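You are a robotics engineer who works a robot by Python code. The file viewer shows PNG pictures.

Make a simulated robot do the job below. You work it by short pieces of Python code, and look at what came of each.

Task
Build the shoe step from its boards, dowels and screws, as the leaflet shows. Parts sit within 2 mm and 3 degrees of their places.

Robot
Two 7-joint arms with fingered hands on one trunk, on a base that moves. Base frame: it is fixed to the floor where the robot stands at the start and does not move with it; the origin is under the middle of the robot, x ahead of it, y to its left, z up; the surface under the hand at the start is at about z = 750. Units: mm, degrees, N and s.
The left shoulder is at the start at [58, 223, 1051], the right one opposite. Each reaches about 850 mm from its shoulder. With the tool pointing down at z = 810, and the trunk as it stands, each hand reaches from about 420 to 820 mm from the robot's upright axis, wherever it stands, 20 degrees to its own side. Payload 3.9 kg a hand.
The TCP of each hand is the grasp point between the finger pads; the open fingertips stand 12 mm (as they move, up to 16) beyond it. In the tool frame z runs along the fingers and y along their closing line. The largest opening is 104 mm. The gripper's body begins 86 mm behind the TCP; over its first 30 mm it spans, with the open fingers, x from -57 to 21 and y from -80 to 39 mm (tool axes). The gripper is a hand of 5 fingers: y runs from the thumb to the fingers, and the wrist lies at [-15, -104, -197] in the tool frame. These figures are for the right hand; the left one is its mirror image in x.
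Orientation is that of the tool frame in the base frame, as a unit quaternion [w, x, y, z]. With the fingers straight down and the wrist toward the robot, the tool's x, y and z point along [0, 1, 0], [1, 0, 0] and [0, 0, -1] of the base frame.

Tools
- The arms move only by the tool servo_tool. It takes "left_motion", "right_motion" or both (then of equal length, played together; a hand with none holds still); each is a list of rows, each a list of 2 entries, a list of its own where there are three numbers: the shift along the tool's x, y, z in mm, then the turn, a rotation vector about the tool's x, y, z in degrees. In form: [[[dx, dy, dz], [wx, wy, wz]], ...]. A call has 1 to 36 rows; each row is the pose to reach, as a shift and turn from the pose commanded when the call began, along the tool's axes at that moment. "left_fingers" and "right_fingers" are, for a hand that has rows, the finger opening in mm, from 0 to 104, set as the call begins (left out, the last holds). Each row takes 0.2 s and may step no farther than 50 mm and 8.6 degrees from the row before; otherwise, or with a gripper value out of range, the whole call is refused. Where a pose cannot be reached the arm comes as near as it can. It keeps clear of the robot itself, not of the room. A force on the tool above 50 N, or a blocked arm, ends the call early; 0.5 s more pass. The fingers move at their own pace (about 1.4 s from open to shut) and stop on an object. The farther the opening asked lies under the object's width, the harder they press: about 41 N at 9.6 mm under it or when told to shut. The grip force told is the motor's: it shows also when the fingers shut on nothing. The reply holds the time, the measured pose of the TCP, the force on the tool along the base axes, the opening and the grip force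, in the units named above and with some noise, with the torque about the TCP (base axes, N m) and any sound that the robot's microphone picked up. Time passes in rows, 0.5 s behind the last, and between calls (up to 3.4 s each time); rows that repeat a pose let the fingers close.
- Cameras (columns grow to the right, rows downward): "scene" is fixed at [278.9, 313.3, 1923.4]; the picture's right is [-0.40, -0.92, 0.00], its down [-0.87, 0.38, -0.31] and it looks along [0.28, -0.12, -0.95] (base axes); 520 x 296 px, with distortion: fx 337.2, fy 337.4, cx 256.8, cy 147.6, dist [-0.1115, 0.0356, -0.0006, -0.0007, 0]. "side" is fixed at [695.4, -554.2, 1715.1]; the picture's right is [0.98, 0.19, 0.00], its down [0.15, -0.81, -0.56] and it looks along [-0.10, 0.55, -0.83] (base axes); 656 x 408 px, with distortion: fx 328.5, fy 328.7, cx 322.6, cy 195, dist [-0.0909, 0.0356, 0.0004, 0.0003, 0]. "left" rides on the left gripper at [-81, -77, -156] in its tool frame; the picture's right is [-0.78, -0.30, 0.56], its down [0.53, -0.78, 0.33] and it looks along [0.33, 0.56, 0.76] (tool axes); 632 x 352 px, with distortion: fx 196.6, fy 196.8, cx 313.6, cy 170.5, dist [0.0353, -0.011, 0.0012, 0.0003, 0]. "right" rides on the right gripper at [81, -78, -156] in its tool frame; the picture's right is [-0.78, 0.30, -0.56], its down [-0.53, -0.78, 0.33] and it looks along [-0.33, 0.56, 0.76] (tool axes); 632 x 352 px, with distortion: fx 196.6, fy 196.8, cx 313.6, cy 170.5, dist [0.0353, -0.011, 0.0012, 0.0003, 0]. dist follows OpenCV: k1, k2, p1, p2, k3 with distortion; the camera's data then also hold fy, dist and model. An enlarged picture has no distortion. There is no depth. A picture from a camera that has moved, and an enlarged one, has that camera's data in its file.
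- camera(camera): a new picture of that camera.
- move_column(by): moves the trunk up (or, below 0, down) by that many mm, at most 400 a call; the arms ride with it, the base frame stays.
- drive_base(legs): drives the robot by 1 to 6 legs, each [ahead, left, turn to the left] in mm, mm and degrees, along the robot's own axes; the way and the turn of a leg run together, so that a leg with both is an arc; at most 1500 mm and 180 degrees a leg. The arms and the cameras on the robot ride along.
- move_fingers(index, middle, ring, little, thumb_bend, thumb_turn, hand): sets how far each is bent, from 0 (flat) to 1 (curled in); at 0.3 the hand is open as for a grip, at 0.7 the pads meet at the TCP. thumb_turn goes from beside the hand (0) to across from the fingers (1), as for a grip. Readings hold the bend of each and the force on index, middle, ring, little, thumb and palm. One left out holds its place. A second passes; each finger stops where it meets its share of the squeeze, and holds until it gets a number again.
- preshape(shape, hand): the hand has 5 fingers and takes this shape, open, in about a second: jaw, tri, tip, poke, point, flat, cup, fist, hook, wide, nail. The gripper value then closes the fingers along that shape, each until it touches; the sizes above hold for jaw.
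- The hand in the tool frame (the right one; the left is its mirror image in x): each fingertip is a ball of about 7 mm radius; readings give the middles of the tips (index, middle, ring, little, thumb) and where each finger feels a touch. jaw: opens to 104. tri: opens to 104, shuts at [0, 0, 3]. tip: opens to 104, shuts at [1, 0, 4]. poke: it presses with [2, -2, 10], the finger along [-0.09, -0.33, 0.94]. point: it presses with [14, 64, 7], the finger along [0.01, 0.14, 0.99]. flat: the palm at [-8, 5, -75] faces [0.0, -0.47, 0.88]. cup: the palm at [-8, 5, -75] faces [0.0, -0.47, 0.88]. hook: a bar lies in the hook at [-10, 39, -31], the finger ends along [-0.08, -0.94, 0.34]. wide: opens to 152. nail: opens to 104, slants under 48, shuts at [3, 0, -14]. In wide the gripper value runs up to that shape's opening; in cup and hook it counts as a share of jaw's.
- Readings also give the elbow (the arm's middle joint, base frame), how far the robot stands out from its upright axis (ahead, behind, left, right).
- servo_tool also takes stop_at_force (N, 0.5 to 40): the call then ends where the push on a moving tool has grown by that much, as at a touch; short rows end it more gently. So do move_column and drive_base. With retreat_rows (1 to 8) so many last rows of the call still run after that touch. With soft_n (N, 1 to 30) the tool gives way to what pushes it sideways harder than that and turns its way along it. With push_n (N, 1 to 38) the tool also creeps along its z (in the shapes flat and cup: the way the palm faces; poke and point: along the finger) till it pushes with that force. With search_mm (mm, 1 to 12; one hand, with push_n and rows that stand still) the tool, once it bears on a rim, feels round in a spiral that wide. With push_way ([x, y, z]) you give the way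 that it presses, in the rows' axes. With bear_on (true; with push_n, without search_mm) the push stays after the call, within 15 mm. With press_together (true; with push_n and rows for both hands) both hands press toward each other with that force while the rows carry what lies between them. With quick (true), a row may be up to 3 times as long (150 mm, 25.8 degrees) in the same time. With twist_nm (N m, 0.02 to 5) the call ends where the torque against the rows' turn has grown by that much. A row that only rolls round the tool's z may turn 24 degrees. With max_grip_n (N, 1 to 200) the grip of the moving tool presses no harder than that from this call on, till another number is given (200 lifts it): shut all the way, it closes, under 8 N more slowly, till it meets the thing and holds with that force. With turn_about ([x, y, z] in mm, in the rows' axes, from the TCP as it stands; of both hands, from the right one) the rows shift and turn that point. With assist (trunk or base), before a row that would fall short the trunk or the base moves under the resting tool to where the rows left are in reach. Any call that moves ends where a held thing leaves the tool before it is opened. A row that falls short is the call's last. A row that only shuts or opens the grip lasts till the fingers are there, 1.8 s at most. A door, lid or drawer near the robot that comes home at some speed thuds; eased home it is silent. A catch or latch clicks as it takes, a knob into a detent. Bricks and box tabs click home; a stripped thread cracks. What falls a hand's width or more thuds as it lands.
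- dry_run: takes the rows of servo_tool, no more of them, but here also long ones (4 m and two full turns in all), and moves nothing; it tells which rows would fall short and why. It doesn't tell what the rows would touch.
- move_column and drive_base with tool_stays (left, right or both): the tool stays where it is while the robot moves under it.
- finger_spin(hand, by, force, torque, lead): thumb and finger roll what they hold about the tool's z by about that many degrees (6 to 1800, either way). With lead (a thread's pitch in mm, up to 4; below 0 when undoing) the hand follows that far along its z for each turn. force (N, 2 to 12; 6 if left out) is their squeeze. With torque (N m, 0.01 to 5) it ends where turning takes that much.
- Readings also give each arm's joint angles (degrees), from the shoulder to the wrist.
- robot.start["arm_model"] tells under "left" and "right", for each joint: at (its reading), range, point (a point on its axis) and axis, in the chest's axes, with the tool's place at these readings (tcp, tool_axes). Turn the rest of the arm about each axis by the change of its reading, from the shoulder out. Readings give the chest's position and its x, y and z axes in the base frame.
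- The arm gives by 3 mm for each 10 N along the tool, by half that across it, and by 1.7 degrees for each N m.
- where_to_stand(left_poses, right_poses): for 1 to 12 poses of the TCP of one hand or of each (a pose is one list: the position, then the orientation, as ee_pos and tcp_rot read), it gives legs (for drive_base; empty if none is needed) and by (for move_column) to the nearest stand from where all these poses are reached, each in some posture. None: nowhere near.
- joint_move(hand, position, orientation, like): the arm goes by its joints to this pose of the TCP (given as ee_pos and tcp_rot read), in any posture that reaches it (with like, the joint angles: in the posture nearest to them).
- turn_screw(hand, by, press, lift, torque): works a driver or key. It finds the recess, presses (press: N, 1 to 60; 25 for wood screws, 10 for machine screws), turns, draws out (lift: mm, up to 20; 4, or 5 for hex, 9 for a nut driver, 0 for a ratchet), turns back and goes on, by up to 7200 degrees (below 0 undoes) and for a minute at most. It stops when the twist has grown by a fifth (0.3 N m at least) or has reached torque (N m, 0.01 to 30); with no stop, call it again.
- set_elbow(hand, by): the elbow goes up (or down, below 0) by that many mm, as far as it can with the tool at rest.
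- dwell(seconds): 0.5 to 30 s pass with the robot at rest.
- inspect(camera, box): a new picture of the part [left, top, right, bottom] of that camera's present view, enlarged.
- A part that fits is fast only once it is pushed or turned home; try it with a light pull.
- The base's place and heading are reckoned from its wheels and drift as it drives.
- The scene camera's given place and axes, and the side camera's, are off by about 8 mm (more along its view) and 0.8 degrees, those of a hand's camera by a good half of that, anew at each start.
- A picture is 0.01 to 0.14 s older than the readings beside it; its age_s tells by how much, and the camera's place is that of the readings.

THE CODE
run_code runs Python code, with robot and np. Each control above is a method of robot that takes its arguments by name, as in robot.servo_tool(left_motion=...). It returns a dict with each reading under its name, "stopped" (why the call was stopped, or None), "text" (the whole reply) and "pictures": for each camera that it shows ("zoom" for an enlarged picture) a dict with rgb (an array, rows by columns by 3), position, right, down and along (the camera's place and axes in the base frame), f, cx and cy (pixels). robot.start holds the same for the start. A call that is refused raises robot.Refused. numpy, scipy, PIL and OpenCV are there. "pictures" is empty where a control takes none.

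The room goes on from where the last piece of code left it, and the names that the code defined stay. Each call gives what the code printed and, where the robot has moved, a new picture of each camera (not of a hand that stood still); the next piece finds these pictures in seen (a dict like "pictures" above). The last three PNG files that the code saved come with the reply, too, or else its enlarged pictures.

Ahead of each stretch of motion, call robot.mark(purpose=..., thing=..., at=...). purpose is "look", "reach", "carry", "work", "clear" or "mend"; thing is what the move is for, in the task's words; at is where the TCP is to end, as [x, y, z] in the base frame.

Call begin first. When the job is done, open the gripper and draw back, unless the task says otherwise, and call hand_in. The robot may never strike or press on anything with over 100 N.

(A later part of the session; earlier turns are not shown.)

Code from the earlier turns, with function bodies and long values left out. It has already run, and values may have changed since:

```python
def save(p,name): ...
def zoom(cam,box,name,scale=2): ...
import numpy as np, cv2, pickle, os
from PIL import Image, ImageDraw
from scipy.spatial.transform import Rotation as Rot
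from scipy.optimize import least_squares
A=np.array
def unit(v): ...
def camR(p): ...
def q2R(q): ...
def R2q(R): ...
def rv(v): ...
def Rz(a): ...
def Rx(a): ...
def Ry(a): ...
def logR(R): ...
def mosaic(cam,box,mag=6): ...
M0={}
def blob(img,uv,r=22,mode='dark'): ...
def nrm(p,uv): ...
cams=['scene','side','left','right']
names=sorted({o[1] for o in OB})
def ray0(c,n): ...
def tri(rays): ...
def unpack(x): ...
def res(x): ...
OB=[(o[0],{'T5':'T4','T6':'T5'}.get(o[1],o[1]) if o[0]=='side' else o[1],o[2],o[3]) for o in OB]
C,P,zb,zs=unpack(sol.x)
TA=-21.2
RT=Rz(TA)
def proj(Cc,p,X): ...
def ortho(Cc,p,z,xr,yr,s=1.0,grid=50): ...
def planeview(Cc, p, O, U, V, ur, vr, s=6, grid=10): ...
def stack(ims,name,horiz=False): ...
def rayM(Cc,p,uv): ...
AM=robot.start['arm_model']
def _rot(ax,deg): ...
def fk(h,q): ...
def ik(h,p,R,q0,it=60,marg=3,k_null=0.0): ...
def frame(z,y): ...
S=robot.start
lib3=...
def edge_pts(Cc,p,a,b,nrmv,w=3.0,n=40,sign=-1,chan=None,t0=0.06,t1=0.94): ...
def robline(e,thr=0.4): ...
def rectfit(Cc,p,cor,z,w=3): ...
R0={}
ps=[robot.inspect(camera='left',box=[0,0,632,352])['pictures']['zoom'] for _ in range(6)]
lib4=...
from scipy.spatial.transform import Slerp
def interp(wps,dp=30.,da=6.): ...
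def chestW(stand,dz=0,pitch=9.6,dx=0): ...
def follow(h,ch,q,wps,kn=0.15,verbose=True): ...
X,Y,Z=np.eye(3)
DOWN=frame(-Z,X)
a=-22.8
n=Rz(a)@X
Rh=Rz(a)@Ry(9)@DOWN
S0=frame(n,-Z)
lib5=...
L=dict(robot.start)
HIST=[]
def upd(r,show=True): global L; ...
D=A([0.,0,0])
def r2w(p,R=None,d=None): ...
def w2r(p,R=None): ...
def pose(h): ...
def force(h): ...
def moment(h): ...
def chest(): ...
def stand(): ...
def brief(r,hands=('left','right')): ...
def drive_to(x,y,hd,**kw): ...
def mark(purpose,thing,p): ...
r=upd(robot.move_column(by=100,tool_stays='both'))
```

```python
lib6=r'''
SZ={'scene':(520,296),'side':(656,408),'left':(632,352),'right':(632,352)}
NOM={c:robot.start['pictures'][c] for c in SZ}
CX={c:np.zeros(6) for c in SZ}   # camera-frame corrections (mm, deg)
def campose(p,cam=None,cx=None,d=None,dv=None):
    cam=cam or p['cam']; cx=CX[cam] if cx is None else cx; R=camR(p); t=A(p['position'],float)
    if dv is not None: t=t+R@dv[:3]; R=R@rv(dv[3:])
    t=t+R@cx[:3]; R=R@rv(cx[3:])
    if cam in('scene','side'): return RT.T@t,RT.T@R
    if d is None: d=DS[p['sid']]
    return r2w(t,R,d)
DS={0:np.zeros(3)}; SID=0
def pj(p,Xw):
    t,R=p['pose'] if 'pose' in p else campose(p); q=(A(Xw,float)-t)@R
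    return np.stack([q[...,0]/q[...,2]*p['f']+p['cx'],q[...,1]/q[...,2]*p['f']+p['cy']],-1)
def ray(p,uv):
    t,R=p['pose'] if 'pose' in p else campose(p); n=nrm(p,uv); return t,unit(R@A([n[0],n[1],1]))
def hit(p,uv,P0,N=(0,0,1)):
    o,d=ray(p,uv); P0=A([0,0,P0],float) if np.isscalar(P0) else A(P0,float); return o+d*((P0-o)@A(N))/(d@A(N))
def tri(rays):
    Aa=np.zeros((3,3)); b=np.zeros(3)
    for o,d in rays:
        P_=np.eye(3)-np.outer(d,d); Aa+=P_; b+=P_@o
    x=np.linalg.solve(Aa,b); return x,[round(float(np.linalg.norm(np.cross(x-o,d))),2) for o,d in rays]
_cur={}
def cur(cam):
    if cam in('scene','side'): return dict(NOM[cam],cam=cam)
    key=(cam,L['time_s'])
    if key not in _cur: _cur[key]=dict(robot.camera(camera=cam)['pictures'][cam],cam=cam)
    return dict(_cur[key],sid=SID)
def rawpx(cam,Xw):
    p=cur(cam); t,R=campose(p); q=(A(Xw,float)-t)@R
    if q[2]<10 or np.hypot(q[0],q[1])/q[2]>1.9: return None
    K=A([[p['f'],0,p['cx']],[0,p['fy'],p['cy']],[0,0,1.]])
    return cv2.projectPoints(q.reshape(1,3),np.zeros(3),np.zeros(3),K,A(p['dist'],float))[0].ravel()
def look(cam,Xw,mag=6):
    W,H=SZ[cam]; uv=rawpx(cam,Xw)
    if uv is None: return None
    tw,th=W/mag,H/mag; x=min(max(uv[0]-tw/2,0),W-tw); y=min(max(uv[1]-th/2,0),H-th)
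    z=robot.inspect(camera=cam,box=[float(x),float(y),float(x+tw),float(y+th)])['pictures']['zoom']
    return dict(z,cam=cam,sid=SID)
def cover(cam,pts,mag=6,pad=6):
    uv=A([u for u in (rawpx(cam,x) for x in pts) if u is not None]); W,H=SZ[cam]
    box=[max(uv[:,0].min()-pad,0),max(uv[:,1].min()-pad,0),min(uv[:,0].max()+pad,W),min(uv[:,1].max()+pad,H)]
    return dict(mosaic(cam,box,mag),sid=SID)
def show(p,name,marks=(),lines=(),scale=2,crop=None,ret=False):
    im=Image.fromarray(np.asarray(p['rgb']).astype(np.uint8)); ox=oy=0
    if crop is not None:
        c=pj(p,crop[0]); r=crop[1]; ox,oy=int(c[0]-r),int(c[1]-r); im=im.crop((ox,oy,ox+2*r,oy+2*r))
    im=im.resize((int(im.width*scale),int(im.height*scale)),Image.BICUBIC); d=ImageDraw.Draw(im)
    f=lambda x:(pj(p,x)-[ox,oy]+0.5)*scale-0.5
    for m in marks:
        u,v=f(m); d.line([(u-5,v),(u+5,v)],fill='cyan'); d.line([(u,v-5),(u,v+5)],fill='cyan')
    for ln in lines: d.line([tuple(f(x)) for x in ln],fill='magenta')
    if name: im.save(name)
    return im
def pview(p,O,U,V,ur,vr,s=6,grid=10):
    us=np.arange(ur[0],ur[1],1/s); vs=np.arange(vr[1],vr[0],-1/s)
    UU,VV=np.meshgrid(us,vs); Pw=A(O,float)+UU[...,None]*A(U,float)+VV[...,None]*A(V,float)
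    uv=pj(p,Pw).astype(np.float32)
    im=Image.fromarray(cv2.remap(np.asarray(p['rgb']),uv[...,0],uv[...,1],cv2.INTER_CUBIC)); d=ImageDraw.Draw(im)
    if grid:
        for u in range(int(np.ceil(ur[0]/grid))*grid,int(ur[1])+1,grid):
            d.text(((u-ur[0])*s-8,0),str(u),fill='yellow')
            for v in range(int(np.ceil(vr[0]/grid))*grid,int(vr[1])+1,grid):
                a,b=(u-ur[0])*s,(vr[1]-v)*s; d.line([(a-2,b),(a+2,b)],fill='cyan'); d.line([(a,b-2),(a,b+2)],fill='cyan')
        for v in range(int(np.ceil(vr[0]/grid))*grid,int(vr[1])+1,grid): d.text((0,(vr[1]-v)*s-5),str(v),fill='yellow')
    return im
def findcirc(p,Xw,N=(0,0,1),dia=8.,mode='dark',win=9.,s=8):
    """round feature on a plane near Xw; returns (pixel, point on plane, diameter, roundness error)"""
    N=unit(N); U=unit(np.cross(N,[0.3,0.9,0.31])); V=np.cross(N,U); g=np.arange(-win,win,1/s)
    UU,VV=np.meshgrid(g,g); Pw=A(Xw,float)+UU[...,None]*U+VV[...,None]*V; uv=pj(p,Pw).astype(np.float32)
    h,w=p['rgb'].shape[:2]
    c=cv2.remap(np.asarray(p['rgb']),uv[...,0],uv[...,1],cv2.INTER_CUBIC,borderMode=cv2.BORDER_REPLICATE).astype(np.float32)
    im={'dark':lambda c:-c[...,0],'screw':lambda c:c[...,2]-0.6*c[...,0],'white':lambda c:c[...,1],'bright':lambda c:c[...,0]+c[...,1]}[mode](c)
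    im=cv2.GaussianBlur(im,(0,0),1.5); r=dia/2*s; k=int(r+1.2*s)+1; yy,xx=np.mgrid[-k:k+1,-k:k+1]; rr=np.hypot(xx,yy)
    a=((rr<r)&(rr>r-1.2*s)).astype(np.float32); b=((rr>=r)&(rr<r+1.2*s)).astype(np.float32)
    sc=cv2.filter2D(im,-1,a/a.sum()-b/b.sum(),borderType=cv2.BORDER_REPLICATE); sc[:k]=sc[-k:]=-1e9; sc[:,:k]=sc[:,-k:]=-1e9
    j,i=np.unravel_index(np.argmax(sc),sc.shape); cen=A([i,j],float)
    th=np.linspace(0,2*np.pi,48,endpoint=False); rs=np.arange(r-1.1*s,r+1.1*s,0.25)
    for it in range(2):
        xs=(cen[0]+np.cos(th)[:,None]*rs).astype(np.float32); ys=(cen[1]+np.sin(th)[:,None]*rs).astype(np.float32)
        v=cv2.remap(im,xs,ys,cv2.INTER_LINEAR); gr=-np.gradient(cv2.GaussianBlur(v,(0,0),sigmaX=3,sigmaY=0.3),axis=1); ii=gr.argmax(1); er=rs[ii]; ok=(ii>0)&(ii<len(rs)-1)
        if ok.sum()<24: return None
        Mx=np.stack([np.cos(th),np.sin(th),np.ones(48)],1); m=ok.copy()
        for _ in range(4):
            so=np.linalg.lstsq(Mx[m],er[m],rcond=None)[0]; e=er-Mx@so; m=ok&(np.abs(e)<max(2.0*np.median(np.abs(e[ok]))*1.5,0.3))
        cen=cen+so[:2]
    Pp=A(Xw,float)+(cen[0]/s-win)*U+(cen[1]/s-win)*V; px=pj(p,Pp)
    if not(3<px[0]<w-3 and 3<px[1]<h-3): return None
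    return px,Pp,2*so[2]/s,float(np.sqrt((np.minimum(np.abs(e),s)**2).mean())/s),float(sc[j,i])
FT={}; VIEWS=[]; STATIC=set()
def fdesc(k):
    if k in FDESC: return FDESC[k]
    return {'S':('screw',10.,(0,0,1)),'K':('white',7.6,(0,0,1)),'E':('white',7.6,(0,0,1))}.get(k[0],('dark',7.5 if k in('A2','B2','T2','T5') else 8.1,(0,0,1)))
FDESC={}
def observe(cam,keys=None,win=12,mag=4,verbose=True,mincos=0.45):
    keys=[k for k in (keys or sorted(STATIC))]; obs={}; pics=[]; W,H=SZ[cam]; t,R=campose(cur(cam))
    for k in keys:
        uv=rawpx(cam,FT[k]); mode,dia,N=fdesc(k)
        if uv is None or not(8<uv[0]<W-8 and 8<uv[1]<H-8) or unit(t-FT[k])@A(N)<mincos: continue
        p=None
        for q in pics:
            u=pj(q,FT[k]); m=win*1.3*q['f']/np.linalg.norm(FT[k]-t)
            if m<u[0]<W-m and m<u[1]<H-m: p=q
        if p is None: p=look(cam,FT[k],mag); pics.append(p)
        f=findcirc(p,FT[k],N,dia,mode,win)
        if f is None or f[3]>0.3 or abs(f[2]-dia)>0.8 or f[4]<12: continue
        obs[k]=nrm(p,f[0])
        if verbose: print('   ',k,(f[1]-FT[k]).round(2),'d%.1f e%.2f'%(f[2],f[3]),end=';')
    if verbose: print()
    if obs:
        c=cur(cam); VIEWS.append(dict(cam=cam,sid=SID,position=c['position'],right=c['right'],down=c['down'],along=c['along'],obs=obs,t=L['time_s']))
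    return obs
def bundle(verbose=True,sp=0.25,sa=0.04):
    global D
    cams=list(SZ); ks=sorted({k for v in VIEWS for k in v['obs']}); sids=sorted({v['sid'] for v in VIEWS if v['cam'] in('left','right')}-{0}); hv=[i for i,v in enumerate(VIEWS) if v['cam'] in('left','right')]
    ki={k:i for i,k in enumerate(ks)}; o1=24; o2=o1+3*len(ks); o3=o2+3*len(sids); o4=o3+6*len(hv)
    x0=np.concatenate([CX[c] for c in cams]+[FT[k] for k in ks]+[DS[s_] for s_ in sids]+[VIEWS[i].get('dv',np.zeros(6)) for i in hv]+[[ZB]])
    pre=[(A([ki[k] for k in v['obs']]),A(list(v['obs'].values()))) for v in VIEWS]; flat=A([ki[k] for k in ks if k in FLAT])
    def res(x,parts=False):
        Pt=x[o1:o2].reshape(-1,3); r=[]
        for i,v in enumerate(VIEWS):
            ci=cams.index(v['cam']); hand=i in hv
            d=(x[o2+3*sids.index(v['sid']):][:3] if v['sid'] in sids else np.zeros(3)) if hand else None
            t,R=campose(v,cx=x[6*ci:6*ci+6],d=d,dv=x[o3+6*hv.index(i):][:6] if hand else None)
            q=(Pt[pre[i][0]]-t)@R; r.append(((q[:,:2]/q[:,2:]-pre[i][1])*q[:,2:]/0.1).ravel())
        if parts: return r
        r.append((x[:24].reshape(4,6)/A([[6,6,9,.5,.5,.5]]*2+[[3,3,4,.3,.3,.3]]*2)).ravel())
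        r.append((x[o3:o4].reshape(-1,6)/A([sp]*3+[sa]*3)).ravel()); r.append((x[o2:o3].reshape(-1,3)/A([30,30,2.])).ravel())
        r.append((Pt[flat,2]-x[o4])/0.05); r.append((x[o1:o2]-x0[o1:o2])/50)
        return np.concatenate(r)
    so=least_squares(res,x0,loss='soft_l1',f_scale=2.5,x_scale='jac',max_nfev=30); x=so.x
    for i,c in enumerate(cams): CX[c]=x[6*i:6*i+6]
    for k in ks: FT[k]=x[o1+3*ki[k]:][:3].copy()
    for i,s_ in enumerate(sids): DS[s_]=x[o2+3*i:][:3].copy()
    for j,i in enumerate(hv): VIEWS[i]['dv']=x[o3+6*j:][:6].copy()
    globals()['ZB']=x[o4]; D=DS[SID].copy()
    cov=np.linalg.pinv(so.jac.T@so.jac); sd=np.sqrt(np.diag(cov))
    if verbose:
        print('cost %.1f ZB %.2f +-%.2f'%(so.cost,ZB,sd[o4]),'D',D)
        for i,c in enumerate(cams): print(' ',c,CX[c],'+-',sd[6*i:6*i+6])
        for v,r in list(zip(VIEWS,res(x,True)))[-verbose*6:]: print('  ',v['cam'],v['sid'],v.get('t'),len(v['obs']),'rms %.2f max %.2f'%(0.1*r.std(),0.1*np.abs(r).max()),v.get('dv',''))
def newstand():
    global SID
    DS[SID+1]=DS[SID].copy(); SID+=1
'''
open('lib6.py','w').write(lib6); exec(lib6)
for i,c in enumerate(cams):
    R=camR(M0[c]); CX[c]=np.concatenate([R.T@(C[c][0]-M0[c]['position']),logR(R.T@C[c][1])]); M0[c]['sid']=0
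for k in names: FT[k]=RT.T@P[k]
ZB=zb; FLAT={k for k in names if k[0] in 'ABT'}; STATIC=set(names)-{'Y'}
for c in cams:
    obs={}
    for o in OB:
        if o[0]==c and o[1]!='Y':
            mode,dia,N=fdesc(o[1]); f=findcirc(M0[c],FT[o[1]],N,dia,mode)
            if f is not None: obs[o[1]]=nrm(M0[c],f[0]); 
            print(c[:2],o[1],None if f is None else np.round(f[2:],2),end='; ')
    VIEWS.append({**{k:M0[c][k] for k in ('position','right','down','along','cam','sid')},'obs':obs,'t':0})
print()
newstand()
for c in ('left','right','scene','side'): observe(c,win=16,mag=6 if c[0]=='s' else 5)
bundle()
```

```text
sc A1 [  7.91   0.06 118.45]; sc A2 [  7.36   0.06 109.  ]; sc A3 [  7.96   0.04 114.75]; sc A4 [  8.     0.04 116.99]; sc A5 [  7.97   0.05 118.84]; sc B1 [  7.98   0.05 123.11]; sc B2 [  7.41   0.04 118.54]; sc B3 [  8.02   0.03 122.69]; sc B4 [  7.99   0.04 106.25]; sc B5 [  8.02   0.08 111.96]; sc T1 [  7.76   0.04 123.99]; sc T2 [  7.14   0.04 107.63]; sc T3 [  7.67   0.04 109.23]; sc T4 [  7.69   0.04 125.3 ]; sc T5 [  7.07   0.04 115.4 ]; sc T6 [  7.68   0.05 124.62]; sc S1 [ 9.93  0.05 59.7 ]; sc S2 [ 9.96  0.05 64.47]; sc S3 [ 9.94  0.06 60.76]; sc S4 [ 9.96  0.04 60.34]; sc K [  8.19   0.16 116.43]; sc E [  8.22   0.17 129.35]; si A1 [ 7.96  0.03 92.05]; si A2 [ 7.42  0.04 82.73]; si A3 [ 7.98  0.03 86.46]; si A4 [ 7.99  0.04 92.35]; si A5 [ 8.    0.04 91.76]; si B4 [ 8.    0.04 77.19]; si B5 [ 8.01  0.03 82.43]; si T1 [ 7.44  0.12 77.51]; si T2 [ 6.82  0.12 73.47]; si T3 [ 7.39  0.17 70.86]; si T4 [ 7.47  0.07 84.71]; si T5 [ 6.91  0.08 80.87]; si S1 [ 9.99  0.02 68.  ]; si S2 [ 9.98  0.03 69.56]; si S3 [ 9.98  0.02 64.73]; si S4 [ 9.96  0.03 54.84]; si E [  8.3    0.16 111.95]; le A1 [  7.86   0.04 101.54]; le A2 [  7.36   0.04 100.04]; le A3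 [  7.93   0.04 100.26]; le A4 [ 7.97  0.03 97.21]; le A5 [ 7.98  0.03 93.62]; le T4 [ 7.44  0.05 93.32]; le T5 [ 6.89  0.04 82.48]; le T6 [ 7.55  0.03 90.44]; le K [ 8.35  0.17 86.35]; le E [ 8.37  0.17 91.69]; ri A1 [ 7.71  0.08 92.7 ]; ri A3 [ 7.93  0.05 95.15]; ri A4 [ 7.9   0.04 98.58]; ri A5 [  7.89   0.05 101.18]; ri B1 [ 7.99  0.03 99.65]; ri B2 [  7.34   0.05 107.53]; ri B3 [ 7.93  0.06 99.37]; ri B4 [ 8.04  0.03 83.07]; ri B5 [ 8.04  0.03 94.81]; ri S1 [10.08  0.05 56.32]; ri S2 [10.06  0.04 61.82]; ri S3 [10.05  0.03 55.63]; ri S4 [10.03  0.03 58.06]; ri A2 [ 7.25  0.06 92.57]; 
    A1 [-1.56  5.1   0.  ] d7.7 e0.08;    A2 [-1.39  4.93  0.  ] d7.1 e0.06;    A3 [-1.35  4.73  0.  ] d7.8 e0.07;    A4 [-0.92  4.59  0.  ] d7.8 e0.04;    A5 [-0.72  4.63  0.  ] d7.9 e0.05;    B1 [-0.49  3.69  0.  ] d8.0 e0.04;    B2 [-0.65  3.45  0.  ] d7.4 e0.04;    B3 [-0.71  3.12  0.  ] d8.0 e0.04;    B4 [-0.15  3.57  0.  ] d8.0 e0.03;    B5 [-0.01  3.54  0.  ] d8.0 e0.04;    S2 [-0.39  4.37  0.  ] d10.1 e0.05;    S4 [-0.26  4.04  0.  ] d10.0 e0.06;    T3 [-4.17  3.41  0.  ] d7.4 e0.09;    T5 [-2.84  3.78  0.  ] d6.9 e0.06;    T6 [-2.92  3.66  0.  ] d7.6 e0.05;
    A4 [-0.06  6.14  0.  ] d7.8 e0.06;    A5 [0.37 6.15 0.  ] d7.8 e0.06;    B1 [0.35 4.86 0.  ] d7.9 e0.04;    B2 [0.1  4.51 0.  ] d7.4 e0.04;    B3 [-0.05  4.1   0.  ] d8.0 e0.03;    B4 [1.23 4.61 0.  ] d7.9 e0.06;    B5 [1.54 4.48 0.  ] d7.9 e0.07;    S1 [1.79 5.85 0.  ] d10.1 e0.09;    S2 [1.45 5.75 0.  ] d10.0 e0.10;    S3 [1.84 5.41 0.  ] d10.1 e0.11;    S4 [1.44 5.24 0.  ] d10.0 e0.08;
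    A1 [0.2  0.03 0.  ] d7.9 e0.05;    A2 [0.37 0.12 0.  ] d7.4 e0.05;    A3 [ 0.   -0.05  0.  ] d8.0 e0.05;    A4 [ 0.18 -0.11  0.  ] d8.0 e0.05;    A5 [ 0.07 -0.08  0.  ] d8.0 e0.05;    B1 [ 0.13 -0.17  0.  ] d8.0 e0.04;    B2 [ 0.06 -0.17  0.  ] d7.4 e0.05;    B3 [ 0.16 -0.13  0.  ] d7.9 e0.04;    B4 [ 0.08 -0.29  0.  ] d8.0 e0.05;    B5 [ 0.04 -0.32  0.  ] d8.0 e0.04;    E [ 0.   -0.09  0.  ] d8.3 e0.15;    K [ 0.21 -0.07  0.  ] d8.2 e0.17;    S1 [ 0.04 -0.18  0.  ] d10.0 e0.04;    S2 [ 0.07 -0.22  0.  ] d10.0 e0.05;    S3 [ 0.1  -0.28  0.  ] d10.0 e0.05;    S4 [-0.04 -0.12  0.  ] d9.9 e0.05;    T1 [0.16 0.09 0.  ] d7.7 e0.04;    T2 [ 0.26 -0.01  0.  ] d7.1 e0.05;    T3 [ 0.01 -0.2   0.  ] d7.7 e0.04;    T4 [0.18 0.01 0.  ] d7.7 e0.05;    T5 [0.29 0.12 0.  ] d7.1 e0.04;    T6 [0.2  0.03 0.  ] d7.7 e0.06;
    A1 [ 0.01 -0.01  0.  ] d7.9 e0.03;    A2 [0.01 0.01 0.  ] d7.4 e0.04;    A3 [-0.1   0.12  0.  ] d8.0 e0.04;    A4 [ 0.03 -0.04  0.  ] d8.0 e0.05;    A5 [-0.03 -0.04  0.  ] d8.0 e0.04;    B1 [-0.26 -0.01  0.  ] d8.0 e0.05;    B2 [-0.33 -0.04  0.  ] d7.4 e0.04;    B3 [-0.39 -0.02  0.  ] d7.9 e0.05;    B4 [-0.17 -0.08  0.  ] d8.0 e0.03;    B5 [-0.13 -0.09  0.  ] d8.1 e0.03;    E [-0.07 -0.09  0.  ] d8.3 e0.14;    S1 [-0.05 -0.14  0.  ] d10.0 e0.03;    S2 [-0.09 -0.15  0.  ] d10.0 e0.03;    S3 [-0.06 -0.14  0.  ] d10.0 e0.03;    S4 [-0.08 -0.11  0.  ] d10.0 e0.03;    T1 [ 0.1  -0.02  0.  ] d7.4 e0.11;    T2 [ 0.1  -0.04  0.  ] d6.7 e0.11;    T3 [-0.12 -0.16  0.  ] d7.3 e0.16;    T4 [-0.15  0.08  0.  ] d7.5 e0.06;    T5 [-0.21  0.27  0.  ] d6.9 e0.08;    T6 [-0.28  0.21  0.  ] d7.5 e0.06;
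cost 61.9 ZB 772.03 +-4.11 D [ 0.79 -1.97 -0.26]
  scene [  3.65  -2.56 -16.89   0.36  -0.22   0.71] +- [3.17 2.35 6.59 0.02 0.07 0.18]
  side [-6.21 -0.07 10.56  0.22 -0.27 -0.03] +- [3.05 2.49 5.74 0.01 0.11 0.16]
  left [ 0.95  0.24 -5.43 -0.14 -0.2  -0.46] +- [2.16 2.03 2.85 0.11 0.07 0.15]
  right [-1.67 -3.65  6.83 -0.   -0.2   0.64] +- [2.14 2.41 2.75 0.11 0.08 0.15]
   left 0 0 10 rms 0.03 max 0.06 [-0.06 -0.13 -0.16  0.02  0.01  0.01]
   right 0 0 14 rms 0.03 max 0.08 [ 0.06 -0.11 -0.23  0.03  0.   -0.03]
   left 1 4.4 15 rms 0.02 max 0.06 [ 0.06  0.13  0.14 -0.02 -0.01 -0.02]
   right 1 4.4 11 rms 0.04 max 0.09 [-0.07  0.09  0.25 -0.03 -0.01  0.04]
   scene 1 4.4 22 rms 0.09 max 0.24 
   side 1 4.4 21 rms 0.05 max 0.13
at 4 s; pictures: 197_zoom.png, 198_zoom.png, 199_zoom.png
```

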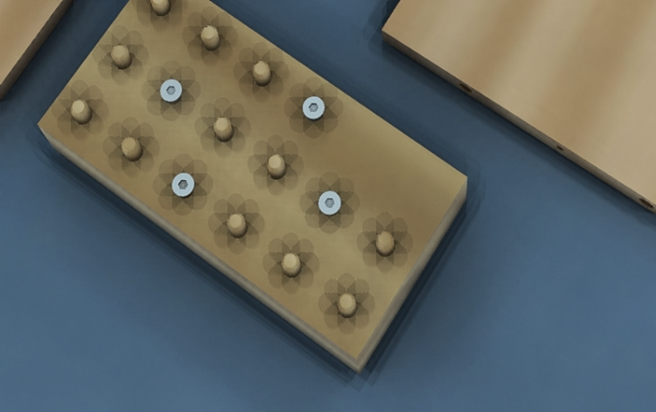

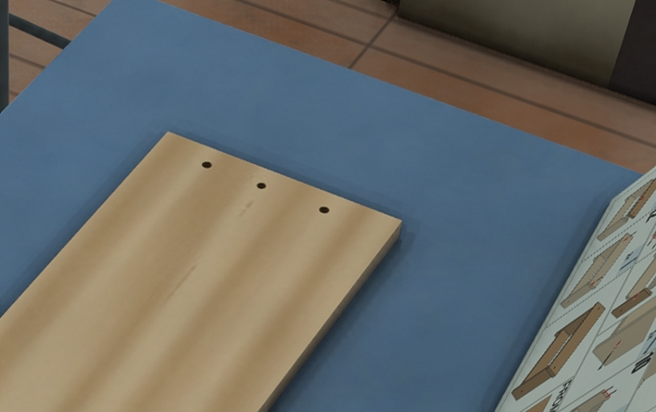

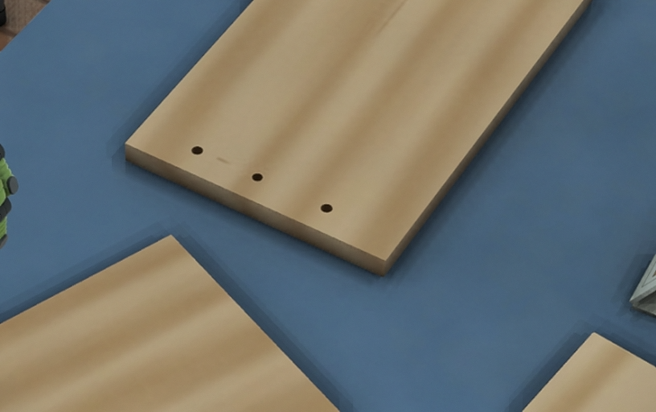

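```python
lib7=r'''
MOUNT={}
for h in ('left','right'):
    Rt=q2R(robot.start[h+'_tcp_rot']); MOUNT[h]=[Rt.T@camR(NOM[h])]
def learn_mount():
    for h in ('left','right'):
        if (h,L['time_s']) in _cur: MOUNT[h].append(q2R(L[h+'_tcp_rot']).T@camR(_cur[h,L['time_s']]))
def plan(start,wps,blend=2.0,nrows=None):
    """wps: (p,R[,v mm/row[,w deg/row]]); returns smooth poses, one per row"""
    ps=[A(start[0],float)]; Rs=[start[1]]; ts=[0.]
    for w in wps:
        p=A(w[0],float); R=w[1] if w[1] is not None else Rs[-1]; v=w[2] if len(w)>2 else 42.; a=w[3] if len(w)>3 else 7.5
        ts.append(ts[-1]+max(np.linalg.norm(p-ps[-1])/v,np.linalg.norm(logR(R@Rs[-1].T))/a,1e-3)); ps.append(p); Rs.append(R)
    n=nrows or int(np.ceil(ts[-1]+blend-1e-6)); n=max(n,1); ts=A(ts)*(n-blend)/ts[-1] if n>blend else A(ts)*1e-3
    sl=Slerp(ts,Rot.from_matrix(A(Rs))); ps=A(ps); out=[]
    for i in range(1,n+1):
        tt=np.clip(np.linspace(i-blend,i,21),0,ts[-1]); p=A([np.interp(tt,ts,ps[:,k]).mean() for k in range(3)]); out.append((p,sl(tt).mean().as_matrix()))
    out[-1]=(ps[-1],Rs[-1]); return out
def torows(start,poses):
    p0,R0=start; rows=[]; prev=np.zeros(3)
    for p,R in poses:
        w=logR(R0.T@R); a=np.linalg.norm(w)
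        if a>90:
            w2=w*(1-360/a)
            if np.linalg.norm(w2-prev)<np.linalg.norm(w-prev): w=w2
        prev=w; rows.append([[round(float(v),3) for v in R0.T@(p-p0)],[round(float(v),3) for v in w]])
    return rows
def mkargs(left,right,blend,hold=0):
    st={h:pose(h) for h in ('left','right')}; W={h:w for h,w in (('left',left),('right',right)) if w}
    n=max(len(plan(st[h],w,blend)) for h,w in W.items()); out={}
    for h,w in W.items():
        pl=plan(st[h],w,blend,n); out[h+'_motion']=torows(st[h],pl+[pl[-1]]*hold)
    return out
def dry(left=None,right=None,blend=2.0):
    a=mkargs(left,right,blend); n=len(list(a.values())[0])
    if n>36: idx=np.linspace(0,n-1,36).round().astype(int); a={k:[v[i] for i in idx] for k,v in a.items()}
    r=robot.dry_run(**a); print('rows',n,r['text']); return r
def go(left=None,right=None,blend=2.0,hold=0,lf=None,rf=None,quiet=False,**kw):
    a=mkargs(left,right,blend,hold); n=len(list(a.values())[0])
    if lf is not None: kw['left_fingers']=lf
    if rf is not None: kw['right_fingers']=rf
    done=0
    while done<n:
        k=min(36,n-done) if n-done<=36 or n-done>44 else n-done-8; b={}
        for key,rows in a.items():
            if done==0: b[key]=rows[:k]
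            else:
                s0=(A(rows[done-1][0]),rv(rows[done-1][1])); b[key]=torows(s0,[(A(r_[0]),rv(r_[1])) for r_ in rows[done:done+k]])
        r=upd(robot.servo_tool(**b,**kw),False); done+=k
        if r.get('stopped'): break
    if not quiet: brief(r,[h for h,w in (('left',left),('right',right)) if w])
    return r
def rel(h,dw=(0,0,0),rw=(0,0,0),n=1,hold=0,f=None,quiet=False,**kw):
    """relative move in world axes, from the commanded pose"""
    p,R=pose(h); rows=[[[float(v) for v in R.T@A(dw,float)*(i/n)],[float(v) for v in R.T@A(rw,float)*(i/n)]] for i in range(1,n+1)]; rows+=[rows[-1]]*hold
    if f is not None: kw[h+'_fingers']=f
    r=upd(robot.servo_tool(**{h+'_motion':rows},**kw),False)
    if not quiet: brief(r,[h])
    return r
def chk(h,wps,kn=0.15):
    return follow(h,chest(),L[h+'_joint angles'],[pose(h)]+[(w[0],w[1]) for w in wps],kn)[0]
'''
open('lib7.py','w').write(lib7); exec(lib7)
lib3b=lib3.replace("Pw=(a+(b-a)*t+ss[:,None]*nv)@RT.T; uv=proj(Cc,p,Pw)","Pw=(a+(b-a)*t+ss[:,None]*nv); uv=pj(p,Pw)").replace('(Cc,p,','(p,')
exec(lib3b); open('lib3b.py','w').write(lib3b)
q,m=rectfit(M0['side'],[(550,399),(433,123),(260,194),(377,471)],ZB); print(q)
shc=q.mean(0); nn=unit((q[0]+q[1]-q[2]-q[3])); a=np.degrees(np.arctan2(nn[1],nn[0])); print(shc,a)
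Rh=Rz(a)@Ry(9)@DOWN
cpt=shc+X*(93.4/nn[0])+nn*(7+8); cpt[2]=ZB-16+10
ph=cpt-Rh@A([9,59,4]); print(ph)
w=[(ph+[0,0,60],Rh),(ph+[0,0,32],Rh,20)]
dry(left=w); chk('left',w+[(ph,Rh),(ph-[225,0,0],Rh)])
```

```text
[[549.69 400.2  772.03]
 [432.55 122.53 772.03]
 [260.48 194.68 772.03]
 [377.66 472.73 772.03]]
[405.09 297.54 772.03] -22.804445209459924
[463.61 305.77 779.21]
rows 9 left hand would fall short: row 7, 8, 9 (row 7: the arm is stretched; short by 14.0 mm and 1.0 degrees; the last pose is in reach with the trunk moved by -150.0 mm; with assist the robot looks for a place from which the rows are in reach)
left fingertips at the last pose, as now bent (base frame): [[580.0, 78.0, 801.0], [592.0, 90.0, 800.0], [605.0, 101.0, 803.0], [615.0, 112.0, 823.0], [501.0, 162.0, 820.0]]
   0 err 0.0 marg 26 [ 78.  20. -59.  81.  42. -89.  48.] elbow [  77.  449. 1086.] wrist [ 260.  234. 1197.]
   1 err 63.6 marg 3 [ 84.  -2. -59.   5.  72. -53. -29.] elbow [  95.  325. 1115.] wrist [ 395.  310. 1070.]
   2 err 14.8 marg 3 [ 79.   2. -63.   5.  74. -52. -25.] elbow [  92.  343. 1088.] wrist [ 387.  345. 1019.]
   3 err 22.9 marg 3 [ 76.   2. -70.   5.  81. -48. -25.] elbow [  87.  343. 1070.] wrist [378. 345. 985.]
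   4 err 117.5 marg 3 [ 74.   2. -53.   5.  67. -77. -27.] elbow [  85.  350. 1060.] wrist [372. 357. 964.]
at 4 s; pictures: scene, side
```

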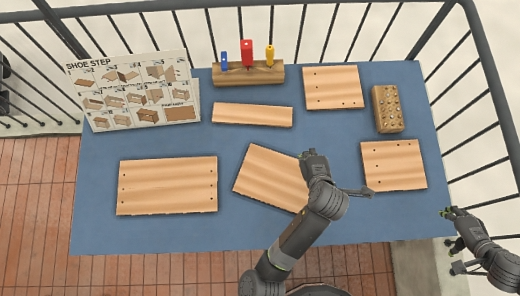

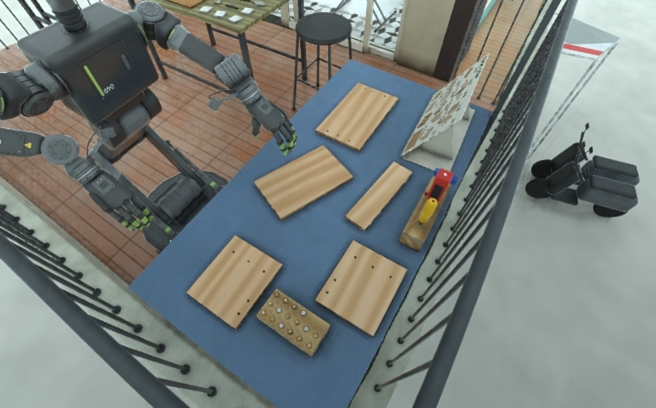

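```python
Rh=Rz(-19.5)@Ry(-10)@DOWN
ph=cpt-Rh@A([9,59,4]); print(ph)
w=[(ph+[-15,0,70],Rh),(ph+[0,0,34],Rh,20)]
r=dry(left=w+[(ph,Rh),(ph-[225,0,0],Rh)])
if 'fall short' not in r['text']:
    mark('reach','shelf board',ph)
    r=upd(robot.move_fingers(thumb_bend=0.05,thumb_turn=0.2,hand='left'),False); print(L['left_fingertips'])
    tips=A(L['left_fingertips']); print('tip heights at hook',(ph+tips@Rh.T)[:,2])
    go(left=w)
    observe('left',win=12,mag=5); bundle(); learn_mount()
```

```text
[461.81 302.87 759.72]
rows 16 every row is in reach
left fingertips at the last pose, as now bent (base frame): [[370.0, 158.0, 768.0], [382.0, 170.0, 767.0], [393.0, 183.0, 771.0], [398.0, 199.0, 789.0], [286.0, 238.0, 748.0]]
[[-6.1, 58.3, 3.0], [11.9, 59.1, 4.5], [28.0, 60.5, -0.5], [43.6, 57.0, -18.7], [-77.0, -67.9, -33.8]]
tip heights at hook [766.89 765.55 770.72 788.03 781.22]
t=7.8 stopped=None | left joints allow a turn about the tool's z of: [20.0, -80.0]
  L [462.4 300.2 792.6] z [ 0.16 -0.06 -0.98] y [ 0.93 -0.33  0.17] F [ 0.4 -0.7 -0.3] M [ 0.02  0.02 -0.02] gap 147.5 grip 0.1 q [ 57  14 -34  45  42 -44 -10]

cost 61.9 ZB 772.08 +-4.11 D [ 0.8  -1.97 -0.26]
  scene [  3.66  -2.57 -16.86   0.36  -0.22   0.71] +- [3.17 2.35 6.59 0.02 0.07 0.18]
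  side [-6.21 -0.1  10.59  0.22 -0.27 -0.03] +- [3.05 2.49 5.74 0.01 0.11 0.16]
  left [ 0.93  0.23 -5.45 -0.14 -0.2  -0.47] +- [2.16 2.03 2.85 0.11 0.07 0.15]
  right [-1.66 -3.68  6.81 -0.   -0.2   0.64] +- [2.14 2.42 2.75 0.11 0.08 0.15]
   left 0 0 10 rms 0.03 max 0.06 [-0.06 -0.13 -0.16  0.02  0.01  0.01]
   right 0 0 14 rms 0.03 max 0.08 [ 0.06 -0.11 -0.23  0.03  0.   -0.03]
   left 1 4.4 15 rms 0.02 max 0.06 [ 0.06  0.13  0.14 -0.02 -0.01 -0.02]
   right 1 4.4 11 rms 0.04 max 0.09 [-0.07  0.09  0.25 -0.03 -0.01  0.04]
   scene 1 4.4 22 rms 0.09 max 0.24 
   side 1 4.4 21 rms 0.05 max 0.13
at 8 s; pictures: scene, left, side
```

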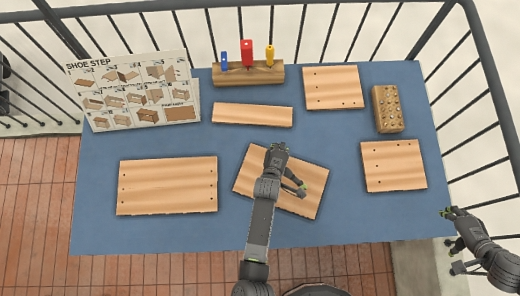

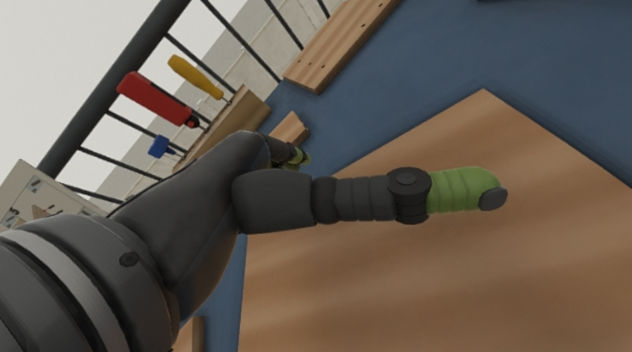

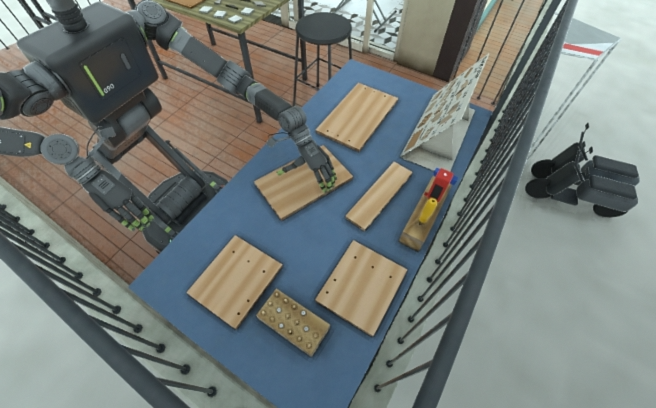

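```python
observe('left',win=22,mag=6,mincos=0.2,keys=['A1','A2','A3','A4','A5','T6','T5','T4'])
bundle()
pl=cover('left',[q[0],q[1],q[2],FT['A1']],mag=2)
show(pl,'a.png',lines=[list(q)+[q[0]]],marks=[FT[k] for k in FT if k[0]=='A'],scale=1)
z=look('side',pose('left')[0]+[30,0,0]); p,R=pose('left'); show(z,'b.png',marks=p+A(L['left_fingertips'])@R.T)
```

```text
A1 [-8.09  4.8   0.  ] d7.6 e0.12;    A2 [-6.93  4.76  0.  ] d7.1 e0.06;    A3 [-5.73  4.78  0.  ] d7.7 e0.05;    A4 [-5.32  6.36  0.  ] d7.7 e0.04;
cost 64.2 ZB 767.25 +-2.30 D [-1.82 -1.29 -0.27]
  scene [  0.23  -4.18 -24.53   0.37  -0.2    0.78] +- [2.14 1.78 3.81 0.02 0.06 0.15]
  side [-3.46  2.7   2.36  0.22 -0.23  0.03] +- [1.93 2.08 2.76 0.01 0.09 0.13]
  left [ 0.49 -2.   -3.29 -0.1  -0.18 -0.41] +- [2.04 1.38 2.01 0.09 0.06 0.12]
  right [-0.36 -3.01  8.78 -0.04 -0.18  0.69] +- [1.58 1.99 2.33 0.09 0.07 0.12]
   right 0 0 14 rms 0.03 max 0.08 [ 0.07 -0.09 -0.23  0.03  0.   -0.02]
   left 1 4.4 15 rms 0.02 max 0.06 [-0.    0.14  0.2  -0.02 -0.01 -0.03]
   right 1 4.4 11 rms 0.04 max 0.10 [-0.07  0.07  0.26 -0.03 -0.01  0.03]
   scene 1 4.4 22 rms 0.09 max 0.25 
   side 1 4.4 21 rms 0.05 max 0.14 
   left 1 7.8 4 rms 0.02 max 0.04 [ 0.08 -0.03 -0.05  0.01  0.    0.01]
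at 8 s; pictures: a.png, b.png
```

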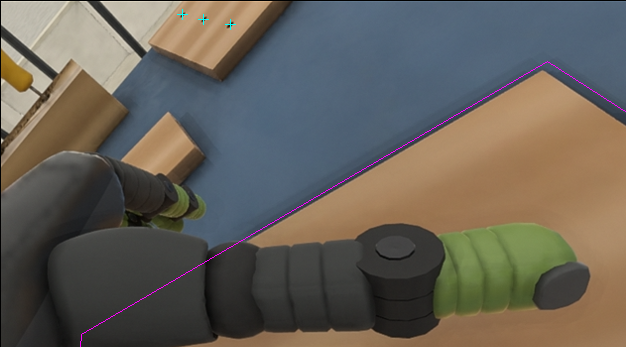

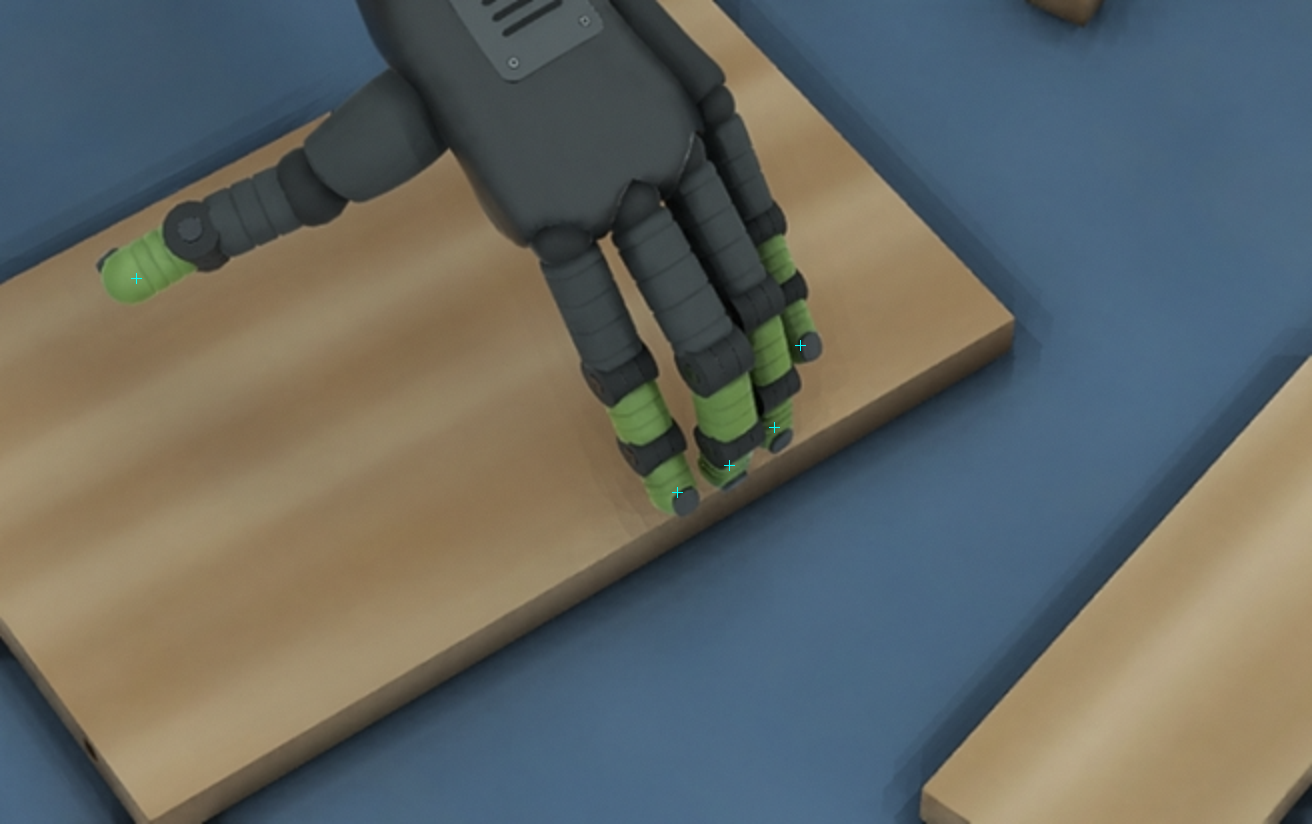

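```python
ZT=ZB-16.2
def tableedge(p):
    e=edge_pts(p,(172,-250,ZT),(172,1000,ZT),(-1,0,0),w=8,chan=lambda i:i[...,2]-i[...,0]); o=robline(e); return 172-o[0],172-o[1]
print(tableedge(M0['scene']),tableedge(M0['side']))
q,m=rectfit(M0['side'],[c[:2] for c in q],ZB,w=6); q,m=rectfit(M0['side'],[c[:2] for c in q],ZB); print(q,[np.linalg.norm(q[i]-q[i-1]) for i in range(4)])
shc=q.mean(0); nn=unit((q[0]+q[1]-q[2]-q[3]))
e0,e1=tableedge(M0['scene']); XE=lambda y:e0+(e1-e0)*(y+250)/1250
Rh=Rz(-19.5)@Ry(-7)@DOWN
cpt=shc+X*(93.8/nn[0])+nn*(7+6); cpt[2]=ZT+10
ph=cpt-Rh@A([9,59,4]); pull=shc[0]-(XE(300)+19)+6/nn[0]; print(ph,pull,XE(300))
w=[(ph,Rh,15),(ph-[12,0,0],Rh,10),(ph-[pull-15,0,0],Rh,24),(ph-[pull,0,0],Rh,10)]
r=dry(left=w,blend=1)
if 'fall short' not in r['text']:
    mark('work','shelf board',ph-[pull,0,0])
    go(left=w,blend=1)
```

```text
(np.float64(168.1604973400464), np.float64(174.31710335268178)) (np.float64(170.00543800637092), np.float64(176.35952202687582))
[[553.44 403.35 767.25]
 [434.68 122.84 767.25]
 [260.93 195.96 767.25]
 [379.65 476.78 767.25]] [np.float64(188.66809095389462), np.float64(304.61783620059555), np.float64(188.5138373917939), np.float64(304.88597528008046)]
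[462.29 305.91 757.83] 223.81660427144178 170.86940398560597
rows 15 every row is in reach
left fingertips at the last pose, as now bent (base frame): [[374.0, 160.0, 761.0], [386.0, 172.0, 760.0], [398.0, 184.0, 764.0], [403.0, 201.0, 783.0], [220.0, 169.0, 811.0]]
t=11.2 stopped=None | left joints allow a turn about the tool's z of: [200.0, -120.0]
  L [238.7 305.5 756.4] z [ 0.12 -0.04 -0.99] y [ 0.94 -0.33  0.13] F [ 1.9 -0.1  0.6] M [ 0.01 -0.02  0.03] gap 148.7 grip 0.7 q [ 21  34 -33 105  25 -58  19]
at 11 s; pictures: scene, left, side
```

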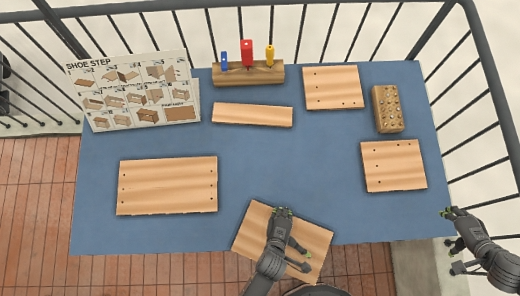

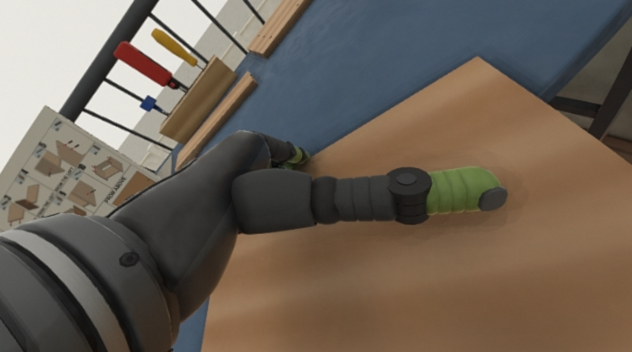

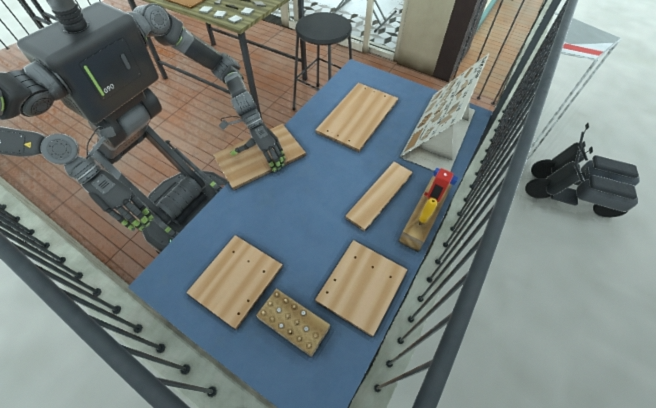

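```python
q0=q.copy(); qg=q-[pull-6.5,0,0]
ms=cover('scene',qg,mag=4); 
q,m=rectfit(ms,[c[:2] for c in qg],ZB,w=8); q,m=rectfit(ms,[c[:2] for c in q],ZB); print(q,m,[np.linalg.norm(q[i]-q[i-1]) for i in range(4)])
shc=q.mean(0); nn=unit((q[0]+q[1]-q[2]-q[3])); print(shc,np.degrees(np.arctan2(nn[1],nn[0])))
show(ms,'a.png',lines=[list(q)+[q[0]],[(XE(100),100,ZT),(XE(550),550,ZT)]],scale=2)
S0=frame(nn,-Z)
pg=shc-nn*40-S0[:,0]*6; pg[2]=ZB-8; print(pg,'tips',(pg+A([[-6,15,4],[12,15,4],[28,15,0]])@S0.T))
p,R=pose('left'); ax=unit(R[:,2]+S0[:,2]); print(logR(S0@R.T))
wv=logR(S0@R.T); 
if wv@ax<0: wv=wv*(1-360/np.linalg.norm(wv))
Rk=lambda f:rv(wv*f)@R
pre=pg-nn*82
w=[(p+[4,0,28],R),(A([250,310,840]),Rk(0.15)),(A([220,345,865]),Rk(0.5)),(A([135,350,850]),Rk(0.8)),(pre+[0,0,70],S0),(pre+[0,0,0],S0),(pg,S0,20)]
chk('left',w); dry(left=w)
```

```text
[[344.37 408.58 767.25]
 [212.94 133.6  767.25]
 [ 41.21 212.25 767.25]
 [172.92 487.24 767.25]] [np.int64(30), np.int64(13), np.int64(27), np.int64(7)] [np.float64(188.63913637682498), np.float64(304.7794380949749), np.float64(188.88686267860803), np.float64(304.9009247600673)]
[192.86 310.42 767.25] -24.626496549061724
[159.   332.54 759.25] tips [[165.13 336.33 744.25]
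 [157.63 319.96 744.25]
 [147.33 307.08 744.25]]
[-123.27   49.37  116.83]
   0 err 0.0 marg 39 [ 22.  35. -35. 105.  25. -57.  21.] elbow [-125.  534.  905.] wrist [122. 361. 939.]
   1 err 0.0 marg 37 [ 25.  36. -35. 107.  27. -61.  22.] elbow [-114.  538.  913.] wrist [126. 361. 967.]
   2 err 0.0 marg 31 [ 37.  42. -45. 113.  28. -67.   6.] elbow [-78. 561. 955.] wrist [ 123.  343. 1021.]
   3 err 0.0 marg 17 [ 44.  57. -64. 127.  19. -59. -35.] elbow [ -98.  618. 1018.] wrist [  53.  356. 1014.]
   4 err 0.0 marg 6 [ 32.  70. -74. 138.  -8. -50. -70.] elbow [-165.  656. 1048.] wrist [-53. 387. 965.]
   5 err 0.0 marg 6 [ 21.  80. -77. 136. -29. -38. -91.] elbow [-205.  674. 1089.] wrist [-101.  435.  934.]
   6 err 0.0 marg 12 [ 14.  72. -75. 124. -40. -35. -84.] elbow [-203.  659. 1040.] wrist [-101.  435.  864.]
   7 err 0.0 marg 22 [ 27.  62. -77. 117. -20. -35. -99.] elbow [-159.  635. 1004.] wrist [-27. 401. 864.]
rows 33 every row is in reach
left fingertips at the last pose, as now bent (base frame): [[275.0, 258.0, 699.0], [264.0, 245.0, 699.0], [249.0, 236.0, 698.0], [224.0, 238.0, 703.0], [296.0, 370.0, 817.0]]
at 11 s; pictures: scene, side, a.png
```

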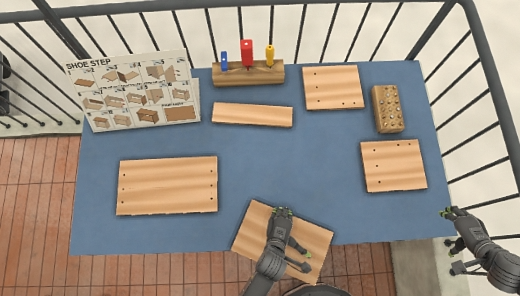

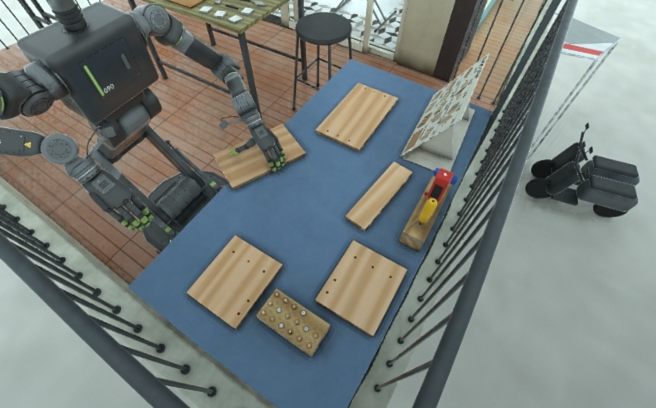

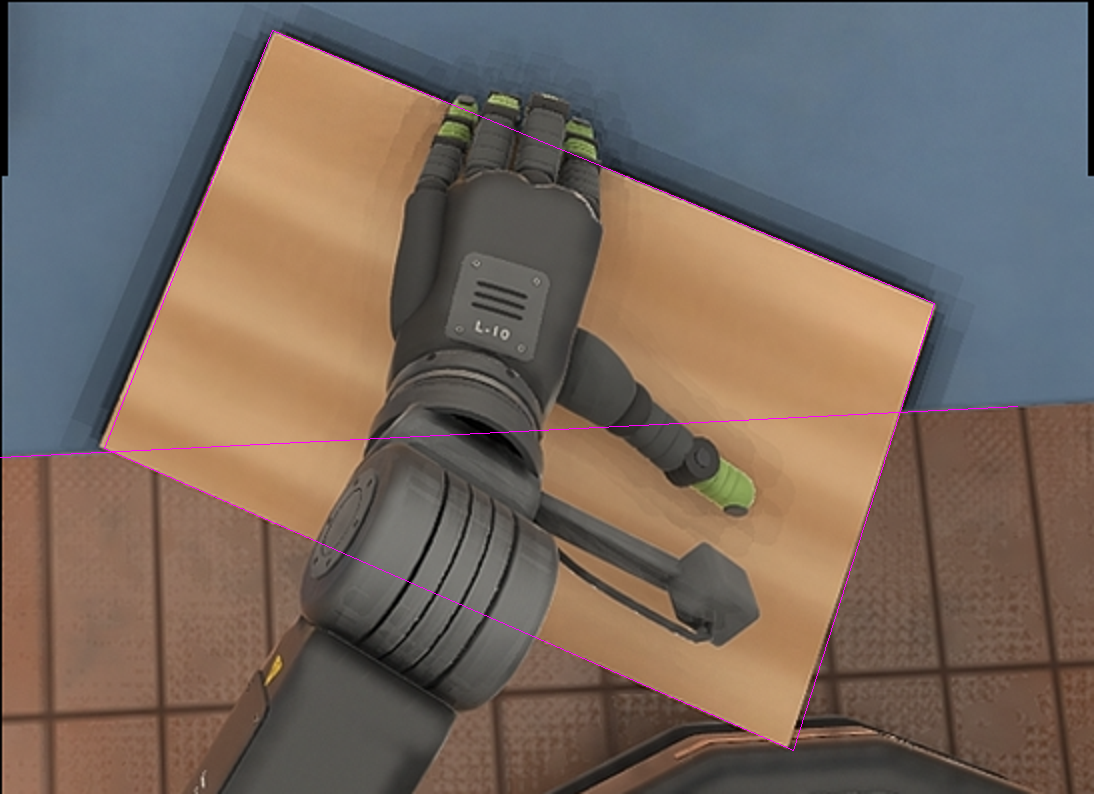

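```python
pg=shc-nn*46; pg[2]=ZB-8; pre=pg-nn*74
w=[(p+[6,0,28],R),(A([250,310,840]),Rk(0.15)),(A([220,345,862]),Rk(0.5)),(A([135,350,850]),Rk(0.8)),(pre+[0,0,75],Rk(0.97)),(pre+[0,0,55],S0)]
mark('reach','shelf board',pg)
go(left=w)
observe('left',win=14,mag=6,mincos=0.2); bundle(); learn_mount()
```

```text
t=17.1 stopped=None | left joints allow a turn about the tool's z of: [120.0, -20.0]
  L [ 82.  361.8 815.1] z [ 0.91 -0.42  0.  ] y [ 0. -0. -1.] F [-0.2 -0.2 -0.7] M [-0.02  0.02 -0.02] gap 148.0 grip 0.1 q [ 22  78 -81 134 -33 -39 -88]
    T4 [-3.45  3.7   0.  ] d7.5 e0.07;    T5 [-2.97  3.71  0.  ] d7.0 e0.06;    T6 [-2.55  3.76  0.  ] d7.6 e0.05;
cost 65.1 ZB 766.91 +-1.14 D [-2.98 -1.65 -0.26]
  scene [ -1.75  -2.96 -26.86   0.37  -0.19   0.81] +- [0.82 0.98 3.3  0.02 0.03 0.07]
  side [-3.93  1.23  1.69  0.22 -0.21  0.06] +- [1.32 1.03 2.65 0.01 0.05 0.06]
  left [-0.95 -0.64 -3.25 -0.08 -0.17 -0.37] +- [0.66 0.59 1.83 0.05 0.03 0.06]
  right [-1.7  -3.2   7.45 -0.06 -0.17  0.72] +- [0.93 0.81 1.9  0.05 0.05 0.06]
   left 1 4.4 15 rms 0.02 max 0.06 [-0.06  0.06  0.23 -0.01 -0.02 -0.03]
   right 1 4.4 11 rms 0.04 max 0.10 [-0.08  0.05  0.28 -0.03 -0.01  0.04]
   scene 1 4.4 22 rms 0.09 max 0.25 
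   side 1 4.4 21 rms 0.05 max 0.14 
   left 1 7.8 4 rms 0.04 max 0.06 [ 0.18  0.07 -0.08 -0.    0.01  0.02]
   left 1 17.1 3 rms 0.01 max 0.01 [-0.01  0.02  0.02 -0.   -0.    0.  ]
at 17 s; pictures: scene, left, side, 220_zoom.png
```

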